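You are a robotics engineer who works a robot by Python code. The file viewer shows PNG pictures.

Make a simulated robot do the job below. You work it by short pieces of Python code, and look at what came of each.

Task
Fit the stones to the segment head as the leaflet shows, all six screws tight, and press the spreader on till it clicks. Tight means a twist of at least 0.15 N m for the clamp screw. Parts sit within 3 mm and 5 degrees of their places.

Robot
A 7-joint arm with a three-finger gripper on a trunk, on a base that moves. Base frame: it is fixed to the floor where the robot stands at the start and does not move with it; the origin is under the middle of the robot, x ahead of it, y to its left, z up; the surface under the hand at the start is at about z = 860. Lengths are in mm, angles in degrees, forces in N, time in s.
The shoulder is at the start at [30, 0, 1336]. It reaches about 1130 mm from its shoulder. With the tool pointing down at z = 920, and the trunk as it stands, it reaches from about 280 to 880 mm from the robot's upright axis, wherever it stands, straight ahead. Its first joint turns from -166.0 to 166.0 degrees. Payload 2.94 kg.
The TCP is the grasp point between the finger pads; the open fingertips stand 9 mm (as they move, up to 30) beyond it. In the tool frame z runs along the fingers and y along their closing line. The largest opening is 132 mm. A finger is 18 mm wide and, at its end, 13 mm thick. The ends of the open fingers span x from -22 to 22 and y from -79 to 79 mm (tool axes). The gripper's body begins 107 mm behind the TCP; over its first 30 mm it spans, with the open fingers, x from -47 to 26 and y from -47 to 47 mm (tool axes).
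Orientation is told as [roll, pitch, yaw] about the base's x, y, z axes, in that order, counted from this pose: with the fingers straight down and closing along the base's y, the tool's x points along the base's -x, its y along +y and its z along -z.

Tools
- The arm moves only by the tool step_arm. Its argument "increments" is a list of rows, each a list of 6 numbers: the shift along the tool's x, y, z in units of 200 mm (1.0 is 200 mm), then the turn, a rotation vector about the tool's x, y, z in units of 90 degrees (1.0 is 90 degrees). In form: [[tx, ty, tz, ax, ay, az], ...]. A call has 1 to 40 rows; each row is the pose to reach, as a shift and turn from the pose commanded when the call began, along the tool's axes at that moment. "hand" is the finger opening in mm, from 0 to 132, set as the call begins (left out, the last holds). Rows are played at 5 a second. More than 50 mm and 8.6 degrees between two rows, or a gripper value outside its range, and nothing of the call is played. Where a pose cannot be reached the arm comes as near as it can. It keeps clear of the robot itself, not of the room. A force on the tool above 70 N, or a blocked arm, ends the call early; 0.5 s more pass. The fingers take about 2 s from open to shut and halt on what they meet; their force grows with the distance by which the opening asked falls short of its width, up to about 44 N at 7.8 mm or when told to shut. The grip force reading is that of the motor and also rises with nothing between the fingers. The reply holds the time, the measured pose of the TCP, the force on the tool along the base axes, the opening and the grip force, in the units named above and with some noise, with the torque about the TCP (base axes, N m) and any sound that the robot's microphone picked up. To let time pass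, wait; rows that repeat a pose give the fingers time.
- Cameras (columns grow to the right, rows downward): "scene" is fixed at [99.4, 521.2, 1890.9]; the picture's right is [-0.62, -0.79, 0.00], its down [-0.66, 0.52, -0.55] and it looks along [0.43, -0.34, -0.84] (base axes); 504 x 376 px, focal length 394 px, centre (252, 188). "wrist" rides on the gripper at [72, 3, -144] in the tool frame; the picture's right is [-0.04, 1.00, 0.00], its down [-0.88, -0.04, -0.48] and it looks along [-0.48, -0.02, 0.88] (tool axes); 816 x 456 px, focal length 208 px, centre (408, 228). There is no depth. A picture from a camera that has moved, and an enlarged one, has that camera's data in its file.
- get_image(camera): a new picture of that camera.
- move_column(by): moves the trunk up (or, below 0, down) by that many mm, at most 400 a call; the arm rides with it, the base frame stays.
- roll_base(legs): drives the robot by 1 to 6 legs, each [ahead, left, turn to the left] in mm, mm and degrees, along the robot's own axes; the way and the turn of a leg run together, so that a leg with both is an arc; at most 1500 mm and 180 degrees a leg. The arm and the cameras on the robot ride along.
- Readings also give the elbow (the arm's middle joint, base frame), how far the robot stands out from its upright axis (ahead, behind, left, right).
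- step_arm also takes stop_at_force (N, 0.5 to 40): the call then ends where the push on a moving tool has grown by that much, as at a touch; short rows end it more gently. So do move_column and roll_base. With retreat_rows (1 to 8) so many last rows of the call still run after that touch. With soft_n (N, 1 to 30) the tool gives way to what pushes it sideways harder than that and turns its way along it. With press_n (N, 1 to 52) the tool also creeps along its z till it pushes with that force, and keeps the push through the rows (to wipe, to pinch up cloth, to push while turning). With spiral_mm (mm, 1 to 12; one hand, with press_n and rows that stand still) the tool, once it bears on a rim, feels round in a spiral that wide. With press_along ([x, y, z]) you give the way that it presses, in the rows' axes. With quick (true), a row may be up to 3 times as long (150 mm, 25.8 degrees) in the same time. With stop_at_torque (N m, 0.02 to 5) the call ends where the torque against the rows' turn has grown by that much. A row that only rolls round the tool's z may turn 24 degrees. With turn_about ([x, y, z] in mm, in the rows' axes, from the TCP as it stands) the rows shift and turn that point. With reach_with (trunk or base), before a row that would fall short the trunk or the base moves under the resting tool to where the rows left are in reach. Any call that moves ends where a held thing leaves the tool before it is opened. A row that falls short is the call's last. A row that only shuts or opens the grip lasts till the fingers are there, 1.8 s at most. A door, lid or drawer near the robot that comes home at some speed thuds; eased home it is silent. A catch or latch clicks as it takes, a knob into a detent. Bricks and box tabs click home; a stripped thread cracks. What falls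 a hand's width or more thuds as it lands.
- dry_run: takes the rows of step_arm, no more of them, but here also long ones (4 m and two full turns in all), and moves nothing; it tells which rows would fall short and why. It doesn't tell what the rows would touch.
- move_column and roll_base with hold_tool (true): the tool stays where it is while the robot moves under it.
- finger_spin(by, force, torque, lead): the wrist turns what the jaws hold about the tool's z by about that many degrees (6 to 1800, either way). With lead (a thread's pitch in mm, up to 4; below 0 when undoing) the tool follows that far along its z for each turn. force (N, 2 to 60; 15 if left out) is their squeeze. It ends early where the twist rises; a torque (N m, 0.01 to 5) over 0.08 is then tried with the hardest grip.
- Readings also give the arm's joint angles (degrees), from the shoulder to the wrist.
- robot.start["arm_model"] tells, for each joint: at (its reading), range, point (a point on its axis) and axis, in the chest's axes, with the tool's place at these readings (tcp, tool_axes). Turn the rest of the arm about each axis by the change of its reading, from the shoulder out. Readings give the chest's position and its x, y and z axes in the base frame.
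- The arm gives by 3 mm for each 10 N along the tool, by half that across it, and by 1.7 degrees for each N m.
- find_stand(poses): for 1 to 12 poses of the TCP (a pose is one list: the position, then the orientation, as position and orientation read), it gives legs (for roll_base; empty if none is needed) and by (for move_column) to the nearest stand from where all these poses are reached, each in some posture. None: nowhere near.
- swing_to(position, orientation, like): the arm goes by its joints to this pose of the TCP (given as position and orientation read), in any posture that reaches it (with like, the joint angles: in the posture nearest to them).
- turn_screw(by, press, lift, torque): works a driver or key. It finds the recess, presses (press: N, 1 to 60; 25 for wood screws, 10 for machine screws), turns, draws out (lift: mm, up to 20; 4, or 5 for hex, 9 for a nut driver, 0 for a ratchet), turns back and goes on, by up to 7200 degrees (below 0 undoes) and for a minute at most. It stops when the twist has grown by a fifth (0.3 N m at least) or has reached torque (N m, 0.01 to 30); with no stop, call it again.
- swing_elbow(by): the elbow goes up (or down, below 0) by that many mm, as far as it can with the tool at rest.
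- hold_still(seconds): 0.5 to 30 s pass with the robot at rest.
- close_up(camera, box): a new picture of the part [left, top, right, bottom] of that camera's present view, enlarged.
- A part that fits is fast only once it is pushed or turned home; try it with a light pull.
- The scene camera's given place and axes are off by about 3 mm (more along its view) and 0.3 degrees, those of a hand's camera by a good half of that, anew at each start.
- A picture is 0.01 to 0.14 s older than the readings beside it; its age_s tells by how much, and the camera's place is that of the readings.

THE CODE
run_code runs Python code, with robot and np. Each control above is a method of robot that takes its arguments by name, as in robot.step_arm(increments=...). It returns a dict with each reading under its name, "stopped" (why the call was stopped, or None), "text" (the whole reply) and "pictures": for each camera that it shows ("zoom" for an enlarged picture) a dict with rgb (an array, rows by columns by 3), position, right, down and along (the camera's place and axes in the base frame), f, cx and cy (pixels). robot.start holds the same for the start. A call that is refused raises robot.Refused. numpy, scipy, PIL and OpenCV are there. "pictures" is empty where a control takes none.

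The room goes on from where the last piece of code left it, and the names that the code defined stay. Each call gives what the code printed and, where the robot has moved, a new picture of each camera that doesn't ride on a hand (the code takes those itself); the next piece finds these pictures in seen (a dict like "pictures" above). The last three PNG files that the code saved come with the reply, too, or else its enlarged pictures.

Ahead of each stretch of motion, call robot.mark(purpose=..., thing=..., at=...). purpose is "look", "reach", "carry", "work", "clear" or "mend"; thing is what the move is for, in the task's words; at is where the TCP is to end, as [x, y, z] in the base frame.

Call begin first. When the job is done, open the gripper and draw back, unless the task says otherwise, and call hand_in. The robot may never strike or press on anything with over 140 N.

Request:
begin()

```text
The code runs in /workdir/runs/start0.
clock: 0.0
position: [431.8, -315.1, 1127.6]
orientation: [0.1, 0.1, 0.0]
wrist_force: [0.4, -0.6, 0.5]
torque: [0.02, -0.02, 0.0]
gripper_width: 132.1
grasp_force: 0.0
joint angles: [38.3, 17.3, 17.8, 108.9, 0.1, 35.8, -38.4]
elbow: [209.8, -142.0, 1707.1]
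trunk travel left (down, up): [-400.0, 140.0]
robot x, y, heading: [-1.5, -1.3, 0.1]
stands out: [498.0, 270.0, 271.0, 403.0]
chest position: [5.7, -3.3, 1334.8]
chest axes: [[1.0, 0.0, -0.0036], [0.0, 1.0, 0.0015], [0.0036, -0.0015, 1.0]]
at 0 s; pictures: scene
```

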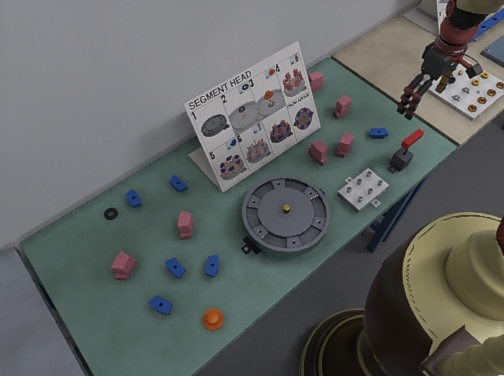

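```python
print(robot.start.keys())
print(robot.start['arm_model'])
from PIL import Image
def sv(p,name,scale=1):
    im=Image.fromarray(np.asarray(p['rgb']).astype(np.uint8))
    if scale!=1: im=im.resize((int(im.width*scale),int(im.height*scale)),Image.LANCZOS)
    im.save(name)
r=robot.close_up(camera='scene',box=[175,35,335,195]); z=r['pictures']['zoom']; print(z['rgb'].shape,{k:v for k,v in z.items() if k!='rgb'}); sv(z,'a.png',2)
r=robot.get_image(camera='wrist'); w=r['pictures']['wrist']; print({k:v for k,v in w.items() if k!='rgb'}); sv(w,'b.png',1.5)
print({k:v for k,v in robot.start['pictures']['scene'].items() if k!='rgb'})
```

```text
dict_keys(['stopped', 'text', 'clock', 'position', 'orientation', 'wrist_force', 'torque', 'gripper_width', 'grasp_force', 'joint angles', 'elbow', 'trunk travel left (down, up)', 'robot x, y, heading', 'stands out', 'chest position', 'chest axes', 'pictures', 'arm_model'])
{'at': [38.28, 17.31, 17.84, 108.91, 0.11, 35.81, -38.37], 'range': [[-164.0, 164.0], [-84.0, 118.0], [-26.0, 95.0], [2.0, 147.0], [-164.0, 164.0], [-115.0, 115.0], [-172.0, 172.0]], 'point': [[25.8, 1.7, -176.8], [25.2, 2.0, 1.2], [76.6, -38.9, 214.9], [203.7, -139.5, 374.4], [291.3, -208.5, 292.3], [421.5, -310.9, 65.7], [421.9, -311.1, -4.3]], 'axis': [[0.0036, -0.0015, -1.0], [0.6195, 0.785, 0.0011], [0.6195, 0.785, 0.0011], [0.6195, 0.785, 0.0011], [0.4637, -0.3649, -0.8073], [0.6208, 0.784, 0.0022], [0.0062, -0.0021, -1.0]], 'slides': [False, False, False, False, False, False, False], 'tcp': [423.2, -311.5, -202.3], 'tool_axes': [[-1.0, 0.0, -0.0062], [0.0, 1.0, -0.0021], [0.0062, -0.0021, -1.0]]}
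(376, 504, 3) {'position': array([  99.4,  521.2, 1890.9]), 'right': array([-0.6154, -0.7882,  0.    ]), 'down': array([-0.6606,  0.5157, -0.5455]), 'along': array([ 0.43  , -0.3357, -0.8381]), 'f': 927.2, 'cx': 244.9, 'cy': 359.6, 'age_s': 0.05}
{'position': array([ 358.3, -311.9, 1270.9]), 'right': array([4.410e-02, 9.991e-01, 9.000e-04]), 'down': array([ 0.8793, -0.0393,  0.4747]), 'along': array([ 0.4742, -0.0201, -0.8802]), 'f': 208.5, 'cx': 408.0, 'cy': 228.0, 'age_s': 0.029}
{'position': array([  99.4,  521.2, 1890.9]), 'right': array([-0.6154, -0.7882,  0.    ]), 'down': array([-0.6606,  0.5157, -0.5455]), 'along': array([ 0.43  , -0.3357, -0.8381]), 'f': 394.5, 'cx': 252.0, 'cy': 188.0, 'age_s': 0.05}
at 0 s; pictures: a.png, b.png
```

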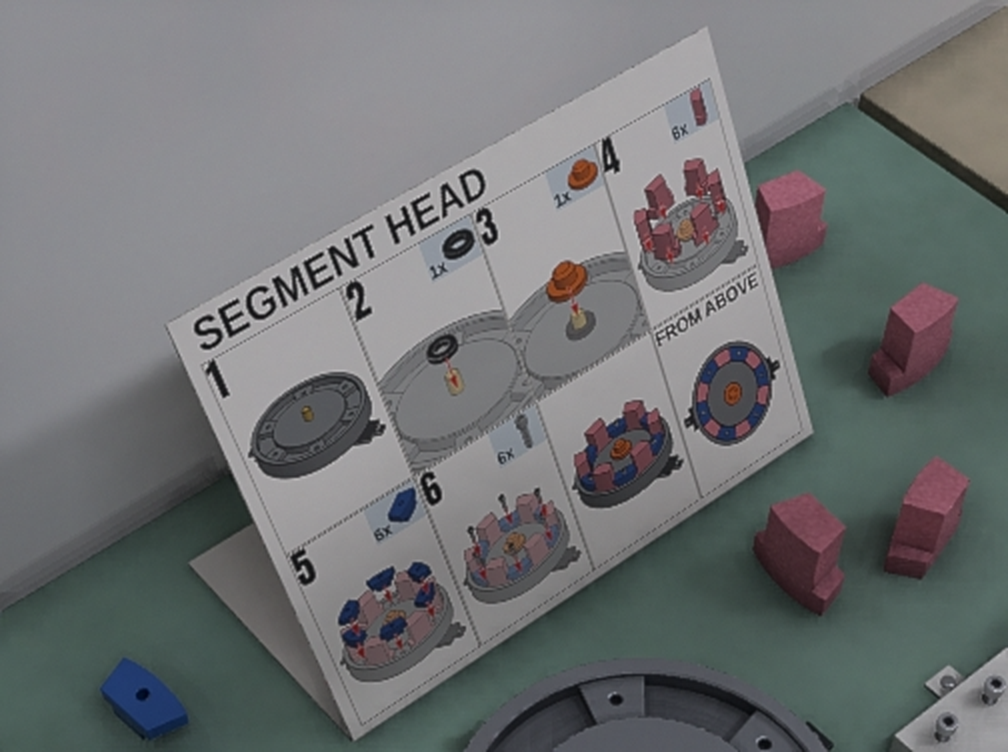

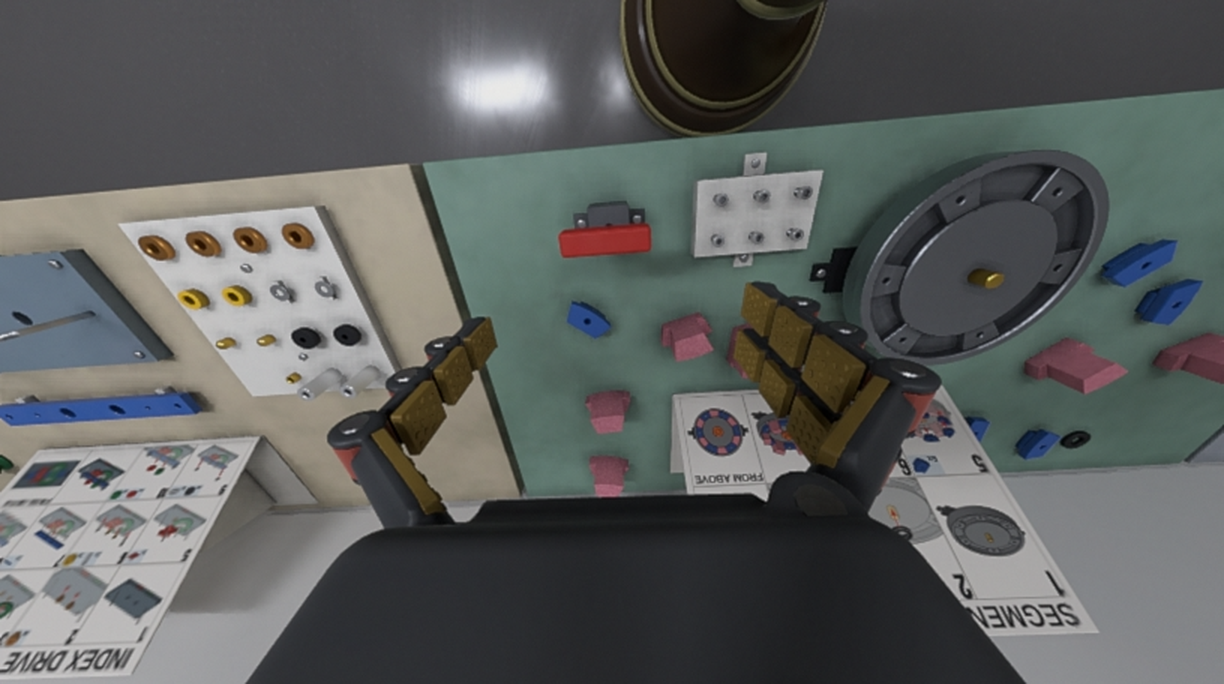

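```python
def cu(cam,box,name=None,scale=2):
    r=robot.close_up(camera=cam,box=list(box)); z=r['pictures']['zoom']
    if name: sv(z,name,scale)
    return z
z1=cu('scene',[215,65,299,128],'a.png',2.4)
z2=cu('scene',[205,125,289,188],'b.png',2.4)
z3=cu('scene',[255,70,339,133+0],'c.png',2.4)
```

```text
at 0 s; pictures: a.png, b.png, c.png
```

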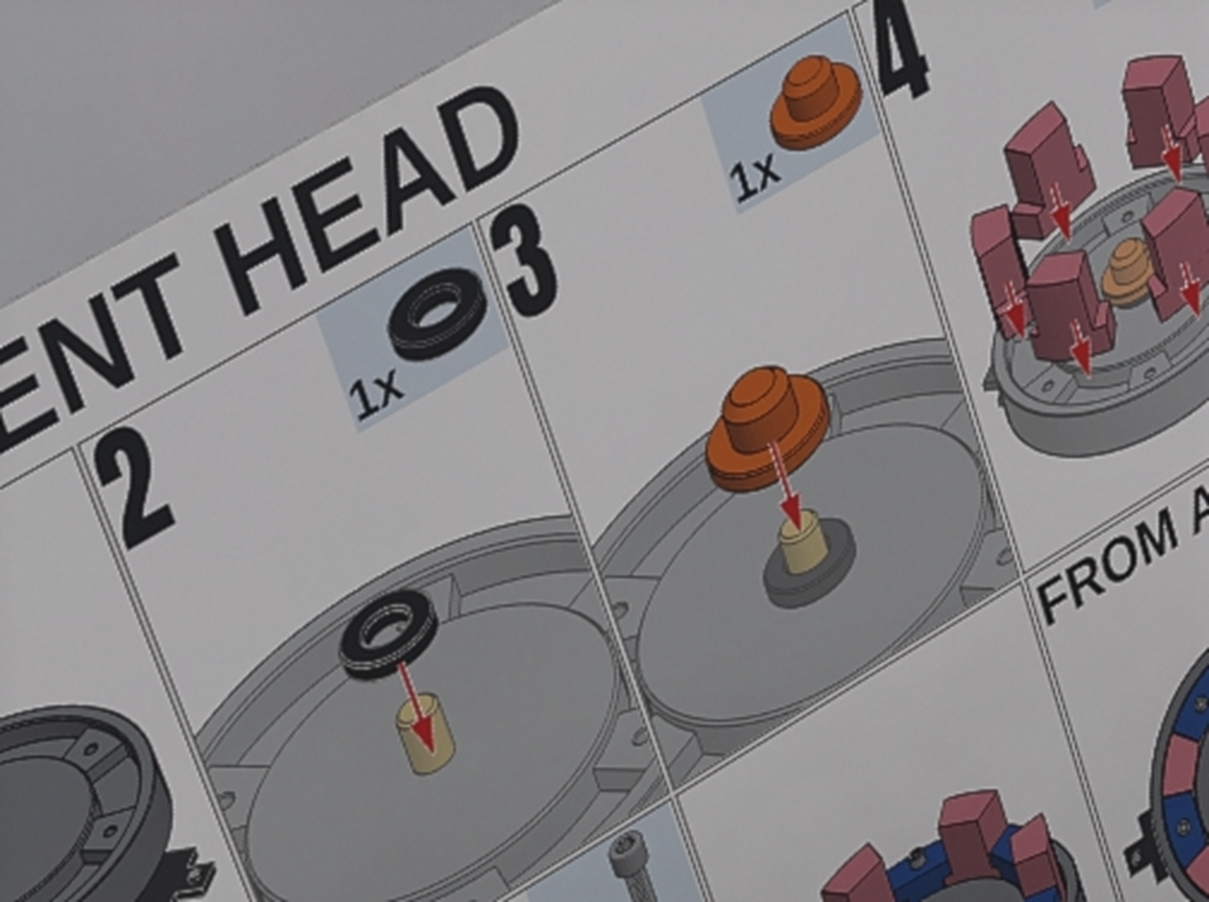

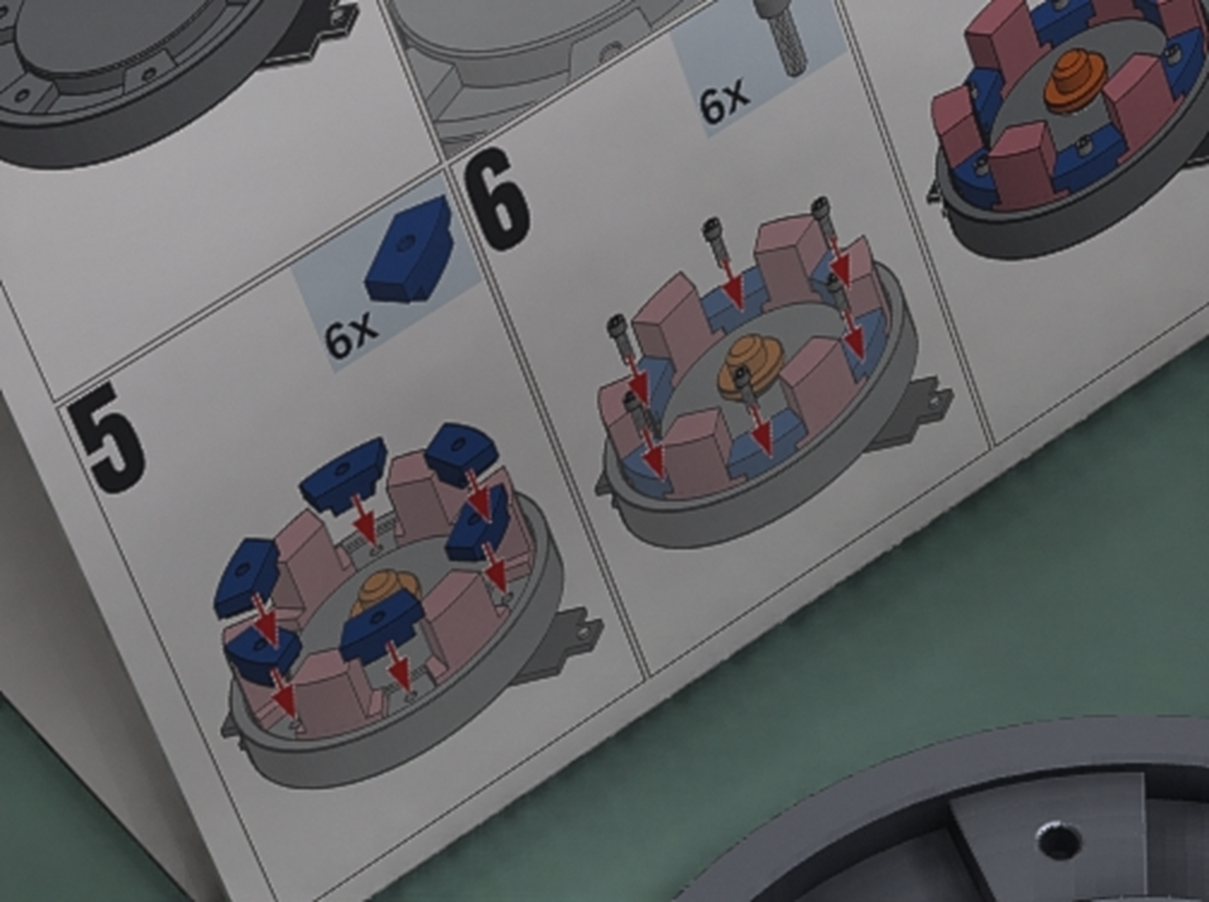

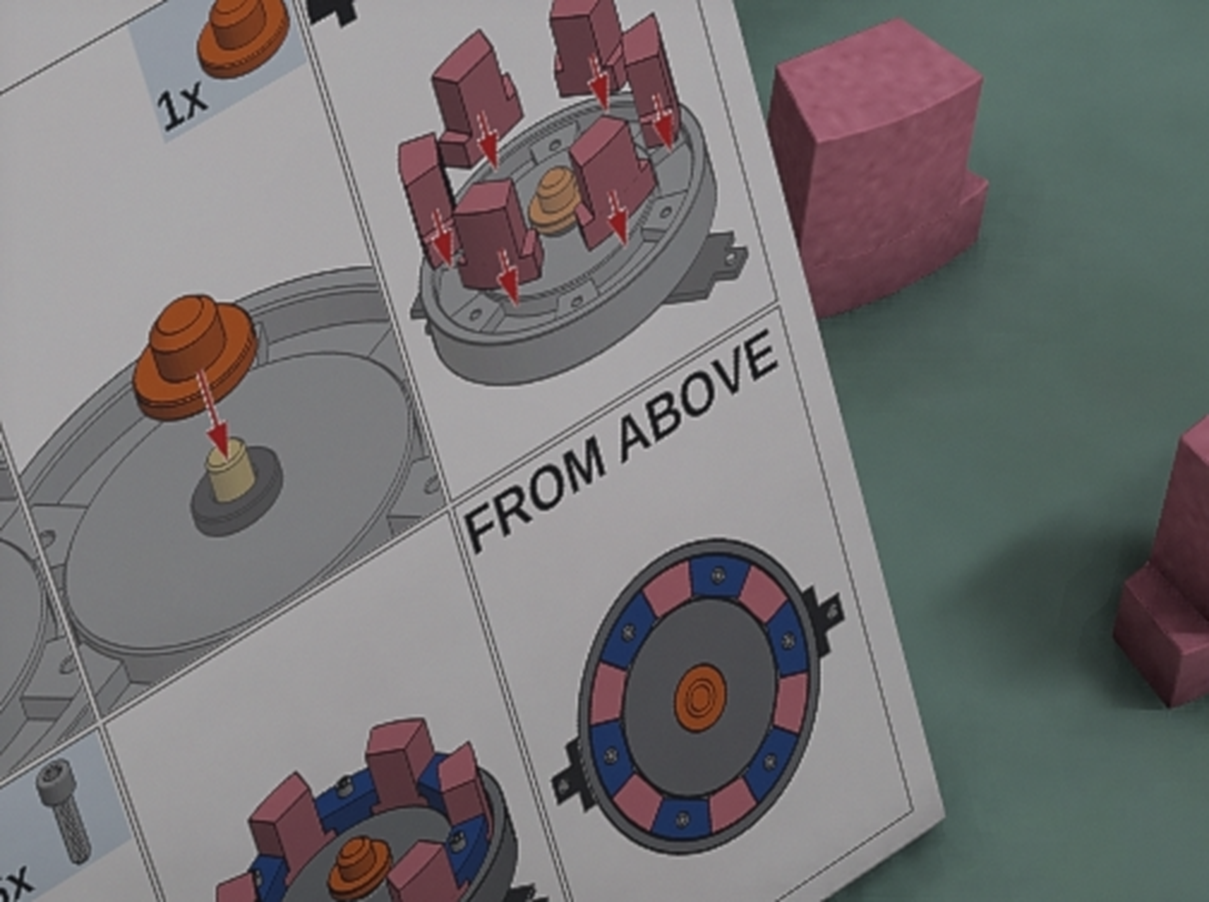

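```python
zh=cu('scene',[228,170,344,257],'a.png',2.4)
zs=cu('scene',[325,155,409,218],'b.png',2.4)
zk=cu('scene',[355,115,439,178],'c.png',2.4)
```

```text
at 0 s; pictures: a.png, b.png, c.png
```

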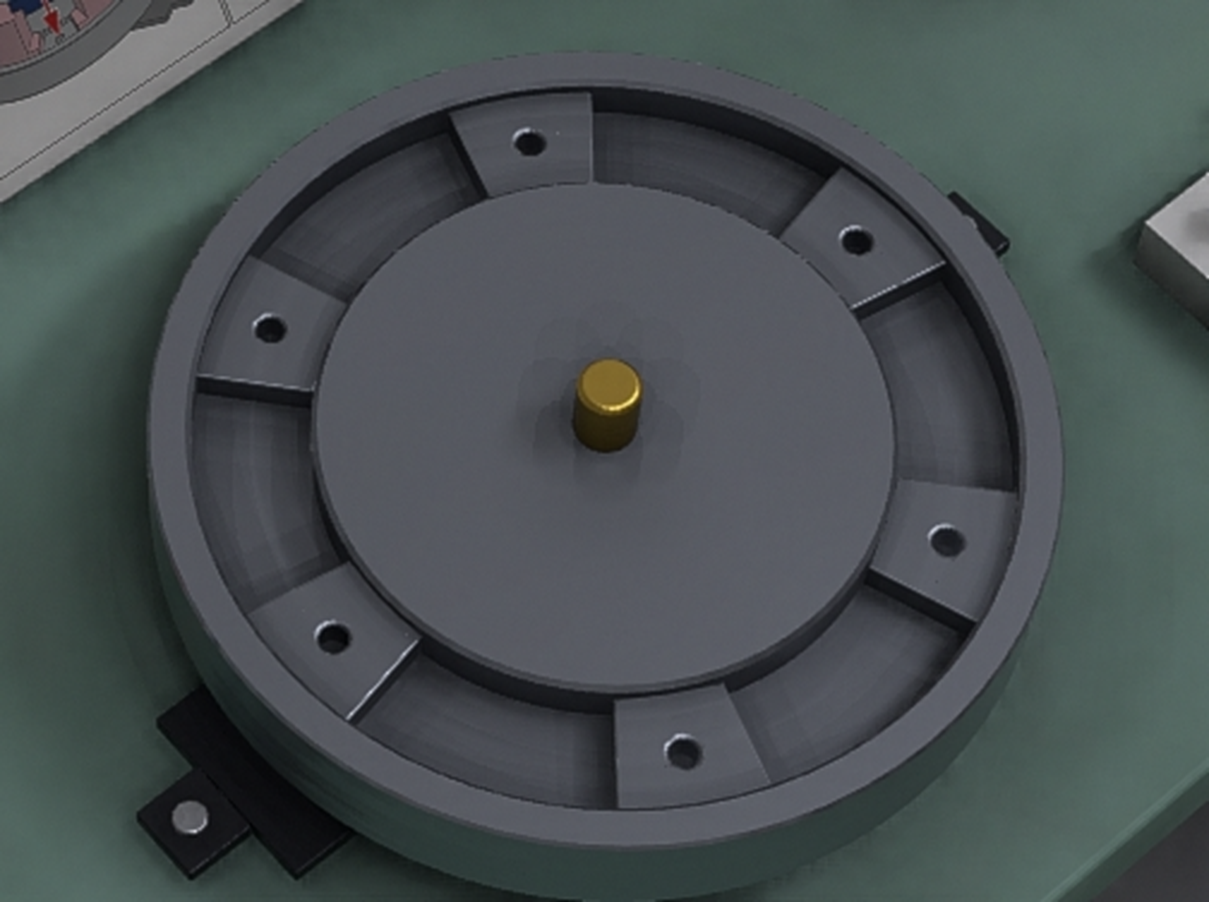

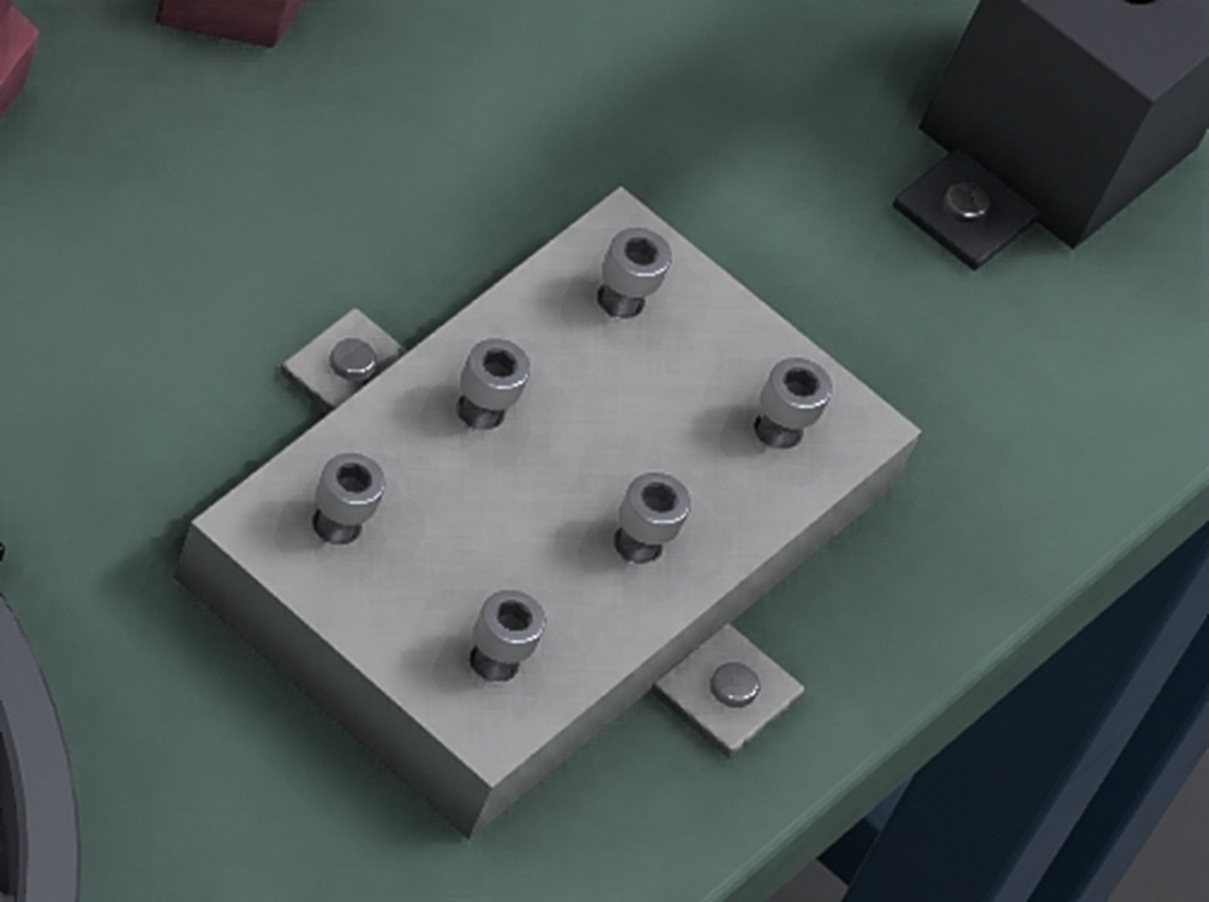

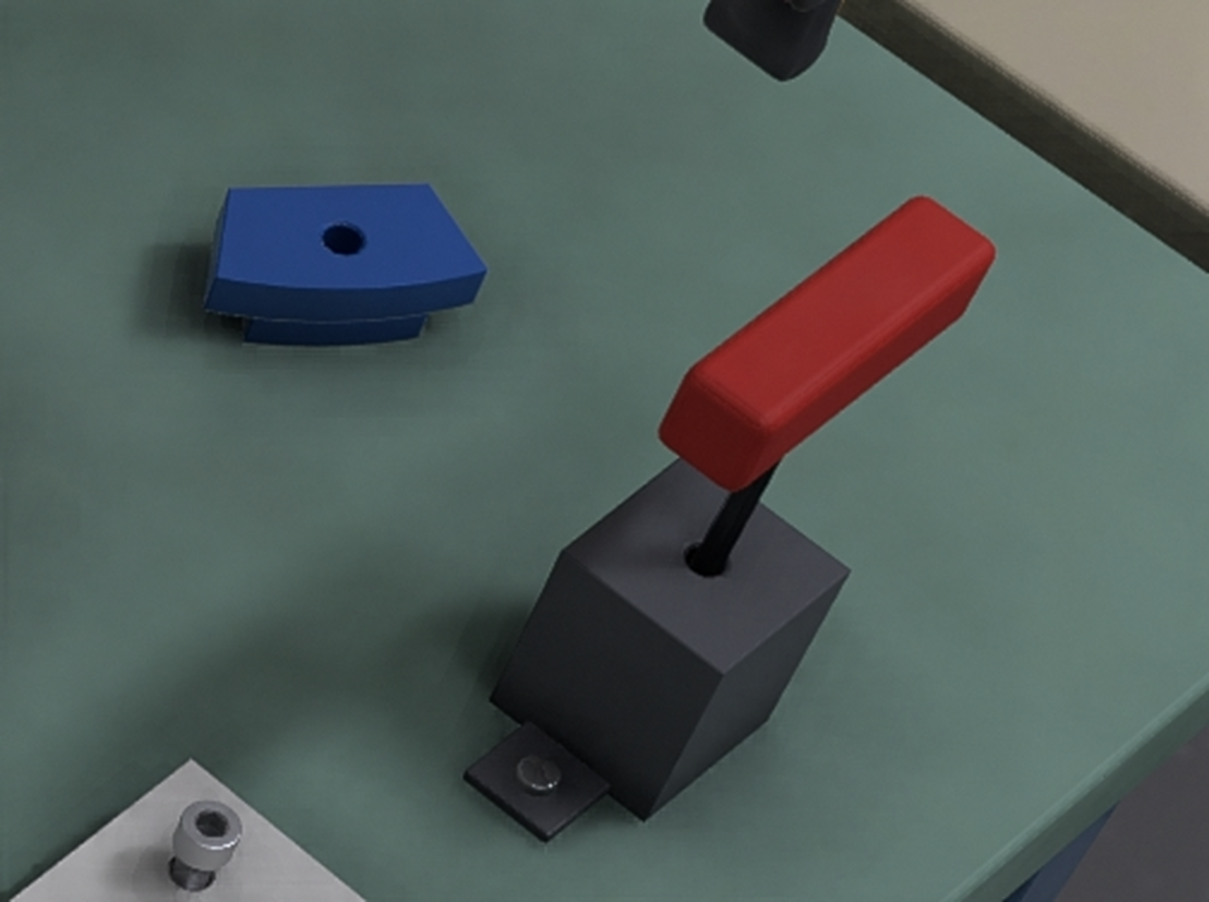

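```python
za=cu('scene',[95,165,207,249],'a.png',2.4)
zb=cu('scene',[100,240,184,303],'b.png',2.4)
zc=cu('scene',[140,250,252,334],'c.png',2.4)
```

```text
at 0 s; pictures: a.png, b.png, c.png
```

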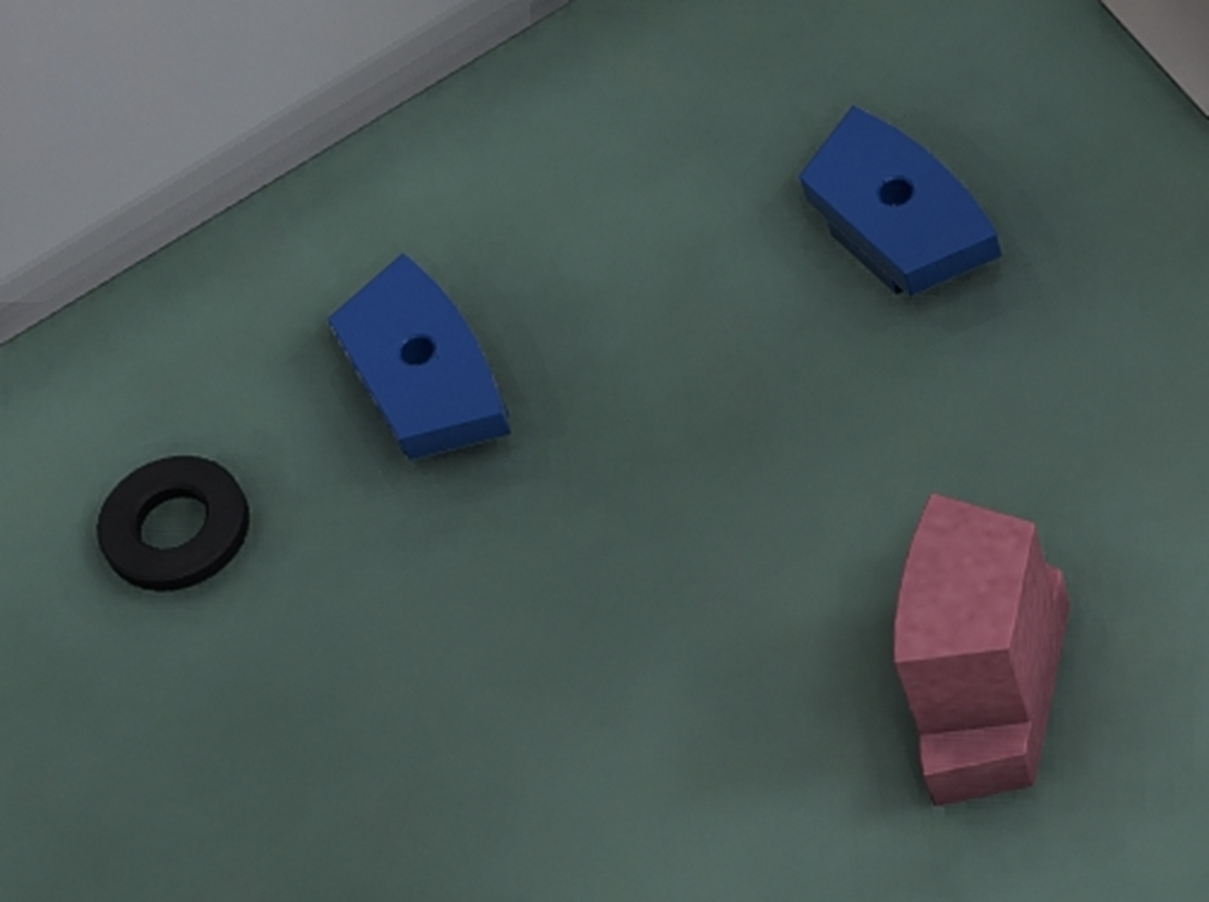

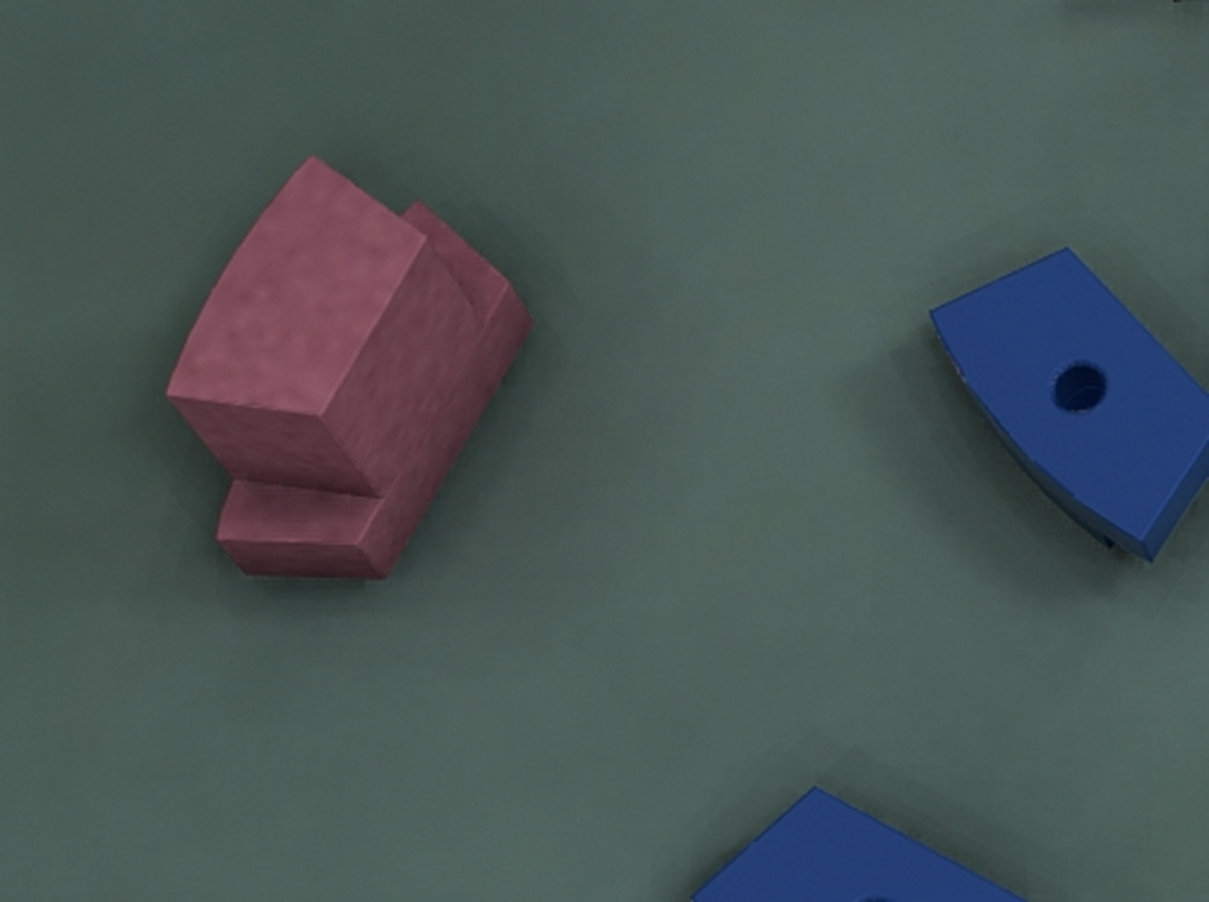

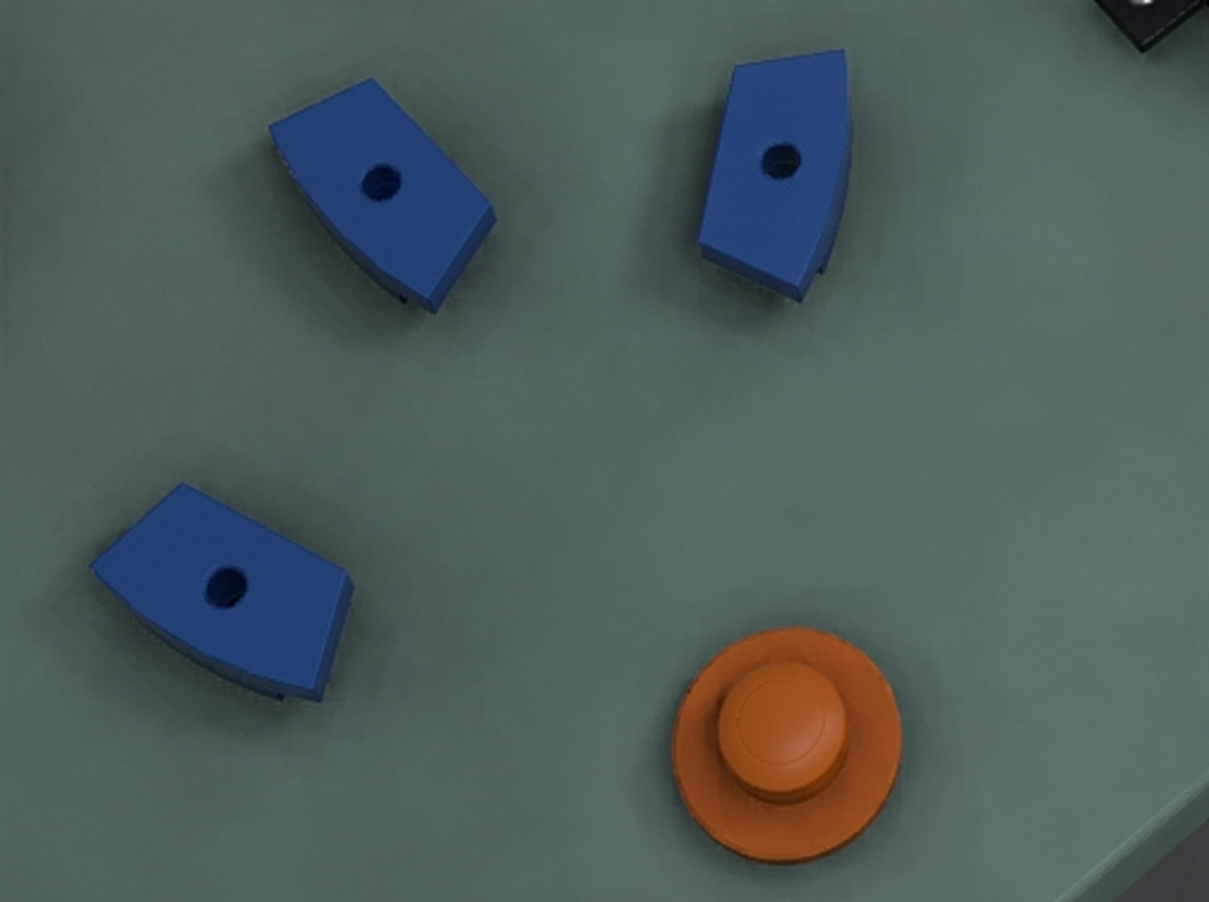

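```python
wh=cu('wrist',[555,90,755,250],'a.png',1.6)
ws=cu('wrist',[440,95,576,185],'b.png',1.6)
wk=cu('wrist',[345,120,481,240],'c.png',1.6)
for w in (wh,ws,wk): print(w['rgb'].shape,w['f'],w['cx'],w['cy'])
```

```text
(456, 816, 3) 594.3 -296.0 393.3
(456, 816, 3) 1056.5 -98.7 673.9
(456, 816, 3) 792.4 389.0 410.4
at 0 s; pictures: a.png, b.png, c.png
```

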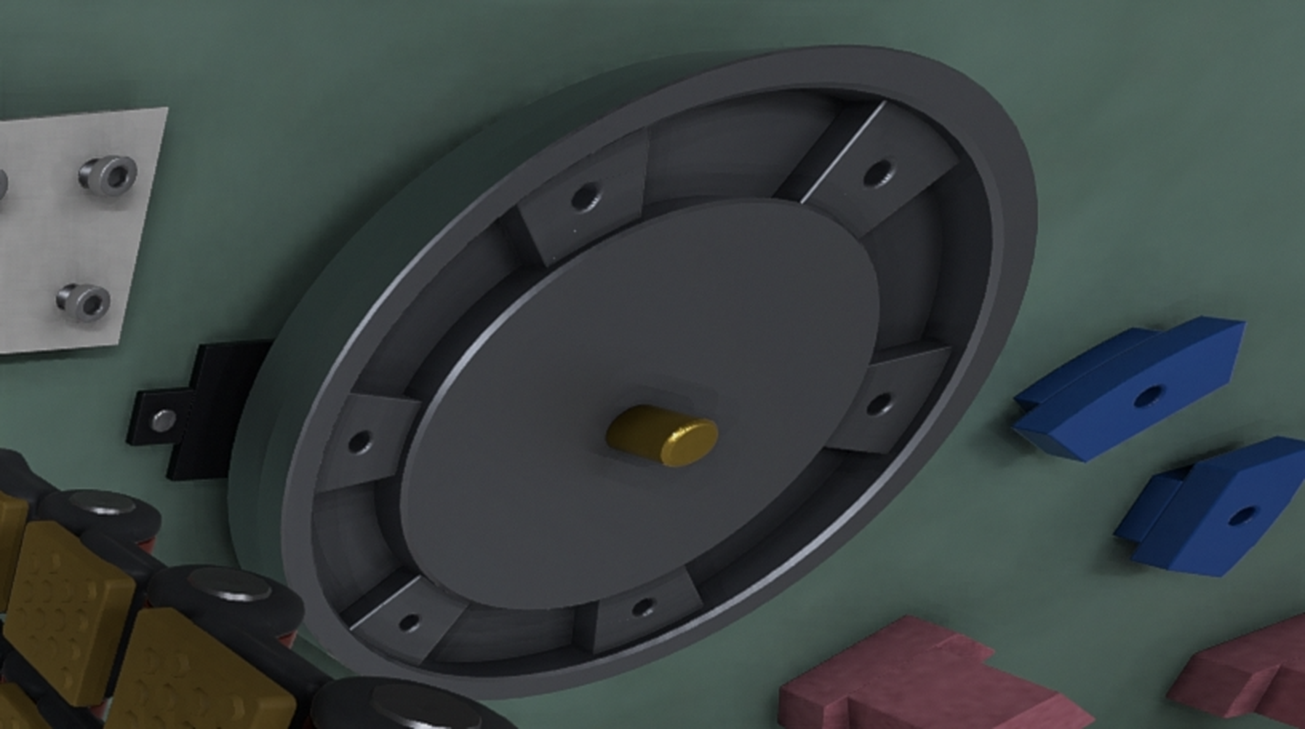

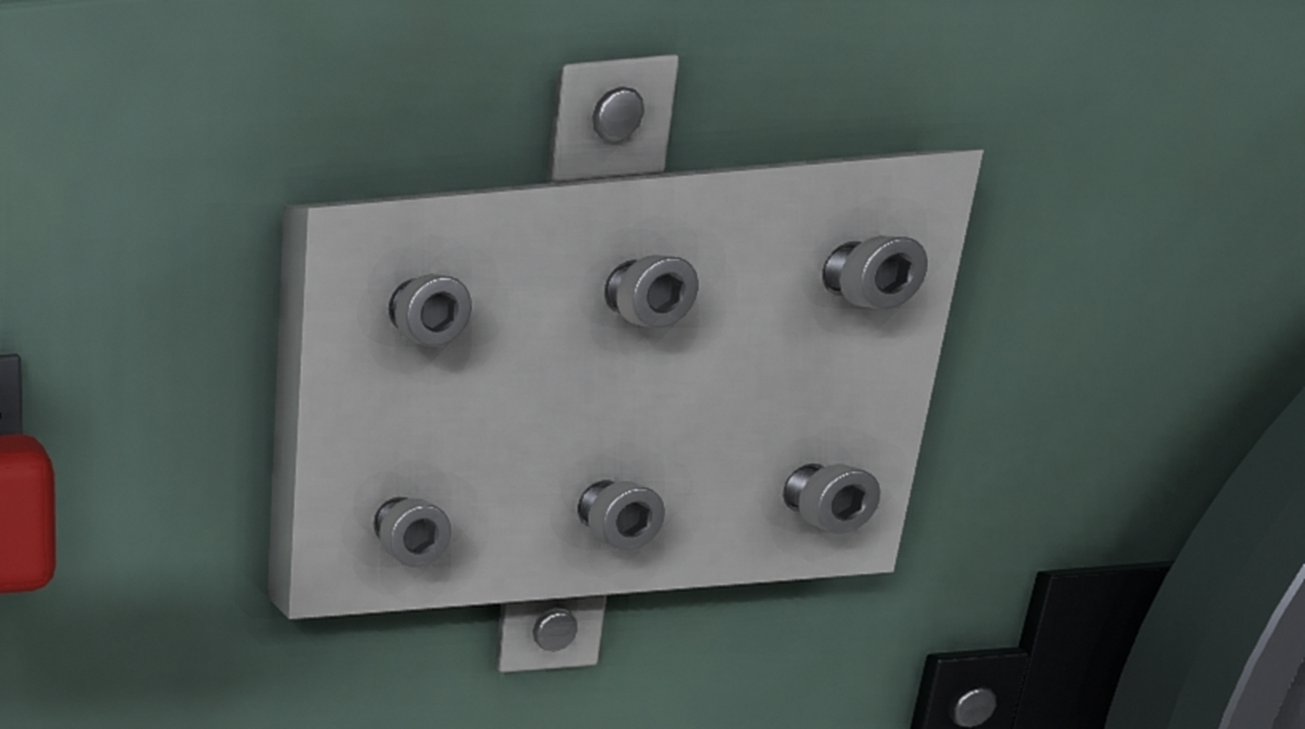

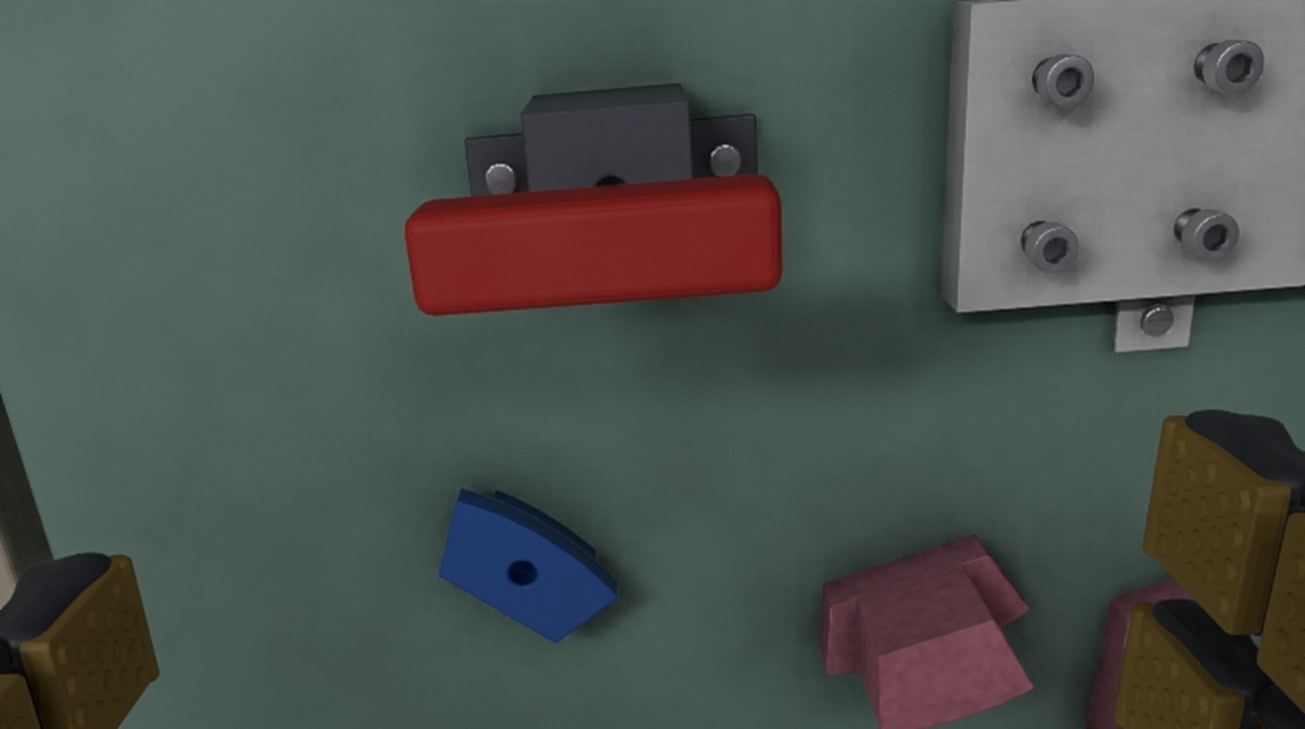

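```python
np.set_printoptions(precision=2,suppress=True,linewidth=160)
def ray(p,u,v,s=1):
    d=np.array(p['along'])+np.array(p['right'])*(u/s-p['cx'])/p['f']+np.array(p['down'])*(v/s-p['cy'])/p['f']
    return np.array(p['position'],float),d/np.linalg.norm(d)
def onz(p,u,v,z,s=1):
    o,d=ray(p,u,v,s); return o+d*(z-o[2])/d[2]
def tri(*rs):
    A=np.zeros((3,3));b=np.zeros(3)
    for o,d in rs:
        M=np.eye(3)-np.outer(d,d);A+=M;b+=M@o
    x=np.linalg.solve(A,b)
    return x,[round(float(np.linalg.norm(np.cross(x-o,d))),2) for o,d in rs]
def proj(p,X,s=1):
    X=np.asarray(X,float)-np.array(p['position'])
    M=np.linalg.inv(np.array([p['right'],p['down'],p['along']]).T)
    c=X@M.T
    return np.stack([p['cx']+p['f']*c[...,0]/c[...,2],p['cy']+p['f']*c[...,1]/c[...,2]],-1)*s
# holes
hs=[(530,142),(856,240),(947,540),(683,752),(333,637),(270,328)]
hw=[(409,623),(360,442),(586,197),(879,174),(880,404),(644,607)]
H=[]
for a,b in zip(hs,hw):
    x,e=tri(ray(zh,*a,2.4),ray(wh,*b,1.6));print('hole',x,e);H.append(x)
H=np.array(H);print(H.mean(0),np.linalg.norm(H-H.mean(0),axis=1),np.degrees(np.arctan2(*(H-H.mean(0))[:,1::-1].T)))
print('pin top',tri(ray(zh,610,384,2.4),ray(wh,689,442,1.6)))
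ss=[(641,250),(499,362),(352,476),(800,380),(658,496),(513,613)]
sw=[(419,535),(633,518),(848,501),(438,311),(665,292),(894,271)]
for a,b in zip(ss,sw): print('screw',tri(ray(zs,*a,2.4),ray(ws,*b,1.6)))
for a,b in zip([(620,186),(192,522),(492,787),(921,431)],[(290,618),(894,571),(983,150),(308,208)]): print('block',tri(ray(zs,*a,2.4),ray(ws,*b,1.6)))
print('clamp hole',tri(ray(zk,344,238,2.4),ray(wk,522,572,1.6)))
print('bolt',tri(ray(zk,539,772,2.4),ray(wk,725,160,1.6)))
print('key top',tri(ray(zk,843,308,2.4),ray(wk,594,255,1.6)))
print('holder corner',tri(ray(zk,723,673,2.4),ray(wk,688,99,1.6)))
print('holder corner2',tri(ray(zk,850,571,2.4),ray(wk,523,113,1.6)))
print('holder foot',tri(ray(zk,645,821,2.4),ray(wk,682,84,1.6)))
```

```text
hole [564.87  56.76 912.26] [0.36, 0.36]
hole [482.69   5.78 912.74] [0.63, 0.63]
hole [397.51  51.42 912.4 ] [1.27, 1.27]
hole [394.58 148.74 911.57] [1.4, 1.4]
hole [476.75 199.86 911.16] [0.76, 0.76]
hole [561.92 153.99 911.72] [0.26, 0.26]
[479.72 102.76 911.97] [96.78 97.03 96.92 96.77 97.15 96.86] [ -28.38  -88.25 -148.02  151.63   91.75   31.93]
pin top (array([479.56, 102.34, 937.58]), [0.36, 0.36])
screw (array([ 430.59, -193.4 ,  903.28]), [1.28, 1.28])
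screw (array([ 429.29, -148.68,  902.61]), [1.23, 1.23])
screw (array([ 428.17, -103.92,  901.87]), [1.03, 1.03])
screw (array([ 387.18, -194.78,  903.14]), [1.58, 1.58])
screw (array([ 385.8 , -150.04,  902.4 ]), [1.55, 1.55])
screw (array([ 384.28, -105.46,  902.15]), [1.29, 1.29])
block (array([ 450.9 , -214.83,  886.39]), [1.27, 1.27])
block (array([446.95, -80.13, 884.18]), [1.29, 1.29])
block (array([363.64, -82.9 , 883.64]), [1.88, 1.88])
block (array([ 367.92, -217.92,  885.34]), [1.99, 1.99])
clamp hole (array([ 530.31, -352.3 ,  889.16]), [0.41, 0.41])
bolt (array([ 406.4 , -283.77,  871.66]), [1.86, 1.86])
key top (array([ 407.28, -320.01, 1002.21]), [1.76, 1.76])
holder corner (array([ 385.27, -296.61,  919.96]), [2.0, 2.0])
holder corner2 (array([ 386.36, -338.77,  921.08]), [2.25, 2.25])
holder foot (array([ 385.13, -296.  ,  866.29]), [2.48, 2.48])
at 0 s; pictures: none, as the robot has not moved
```

```python
zd=cu('scene',[288,115,372,178],'a.png',2.4)
ze=cu('scene',[288,62,372,125],'b.png',2.4)
wd=cu('wrist',[360,190,500,335],'c.png',1.6)
```

```text
at 0 s; pictures: a.png, b.png, c.png
```

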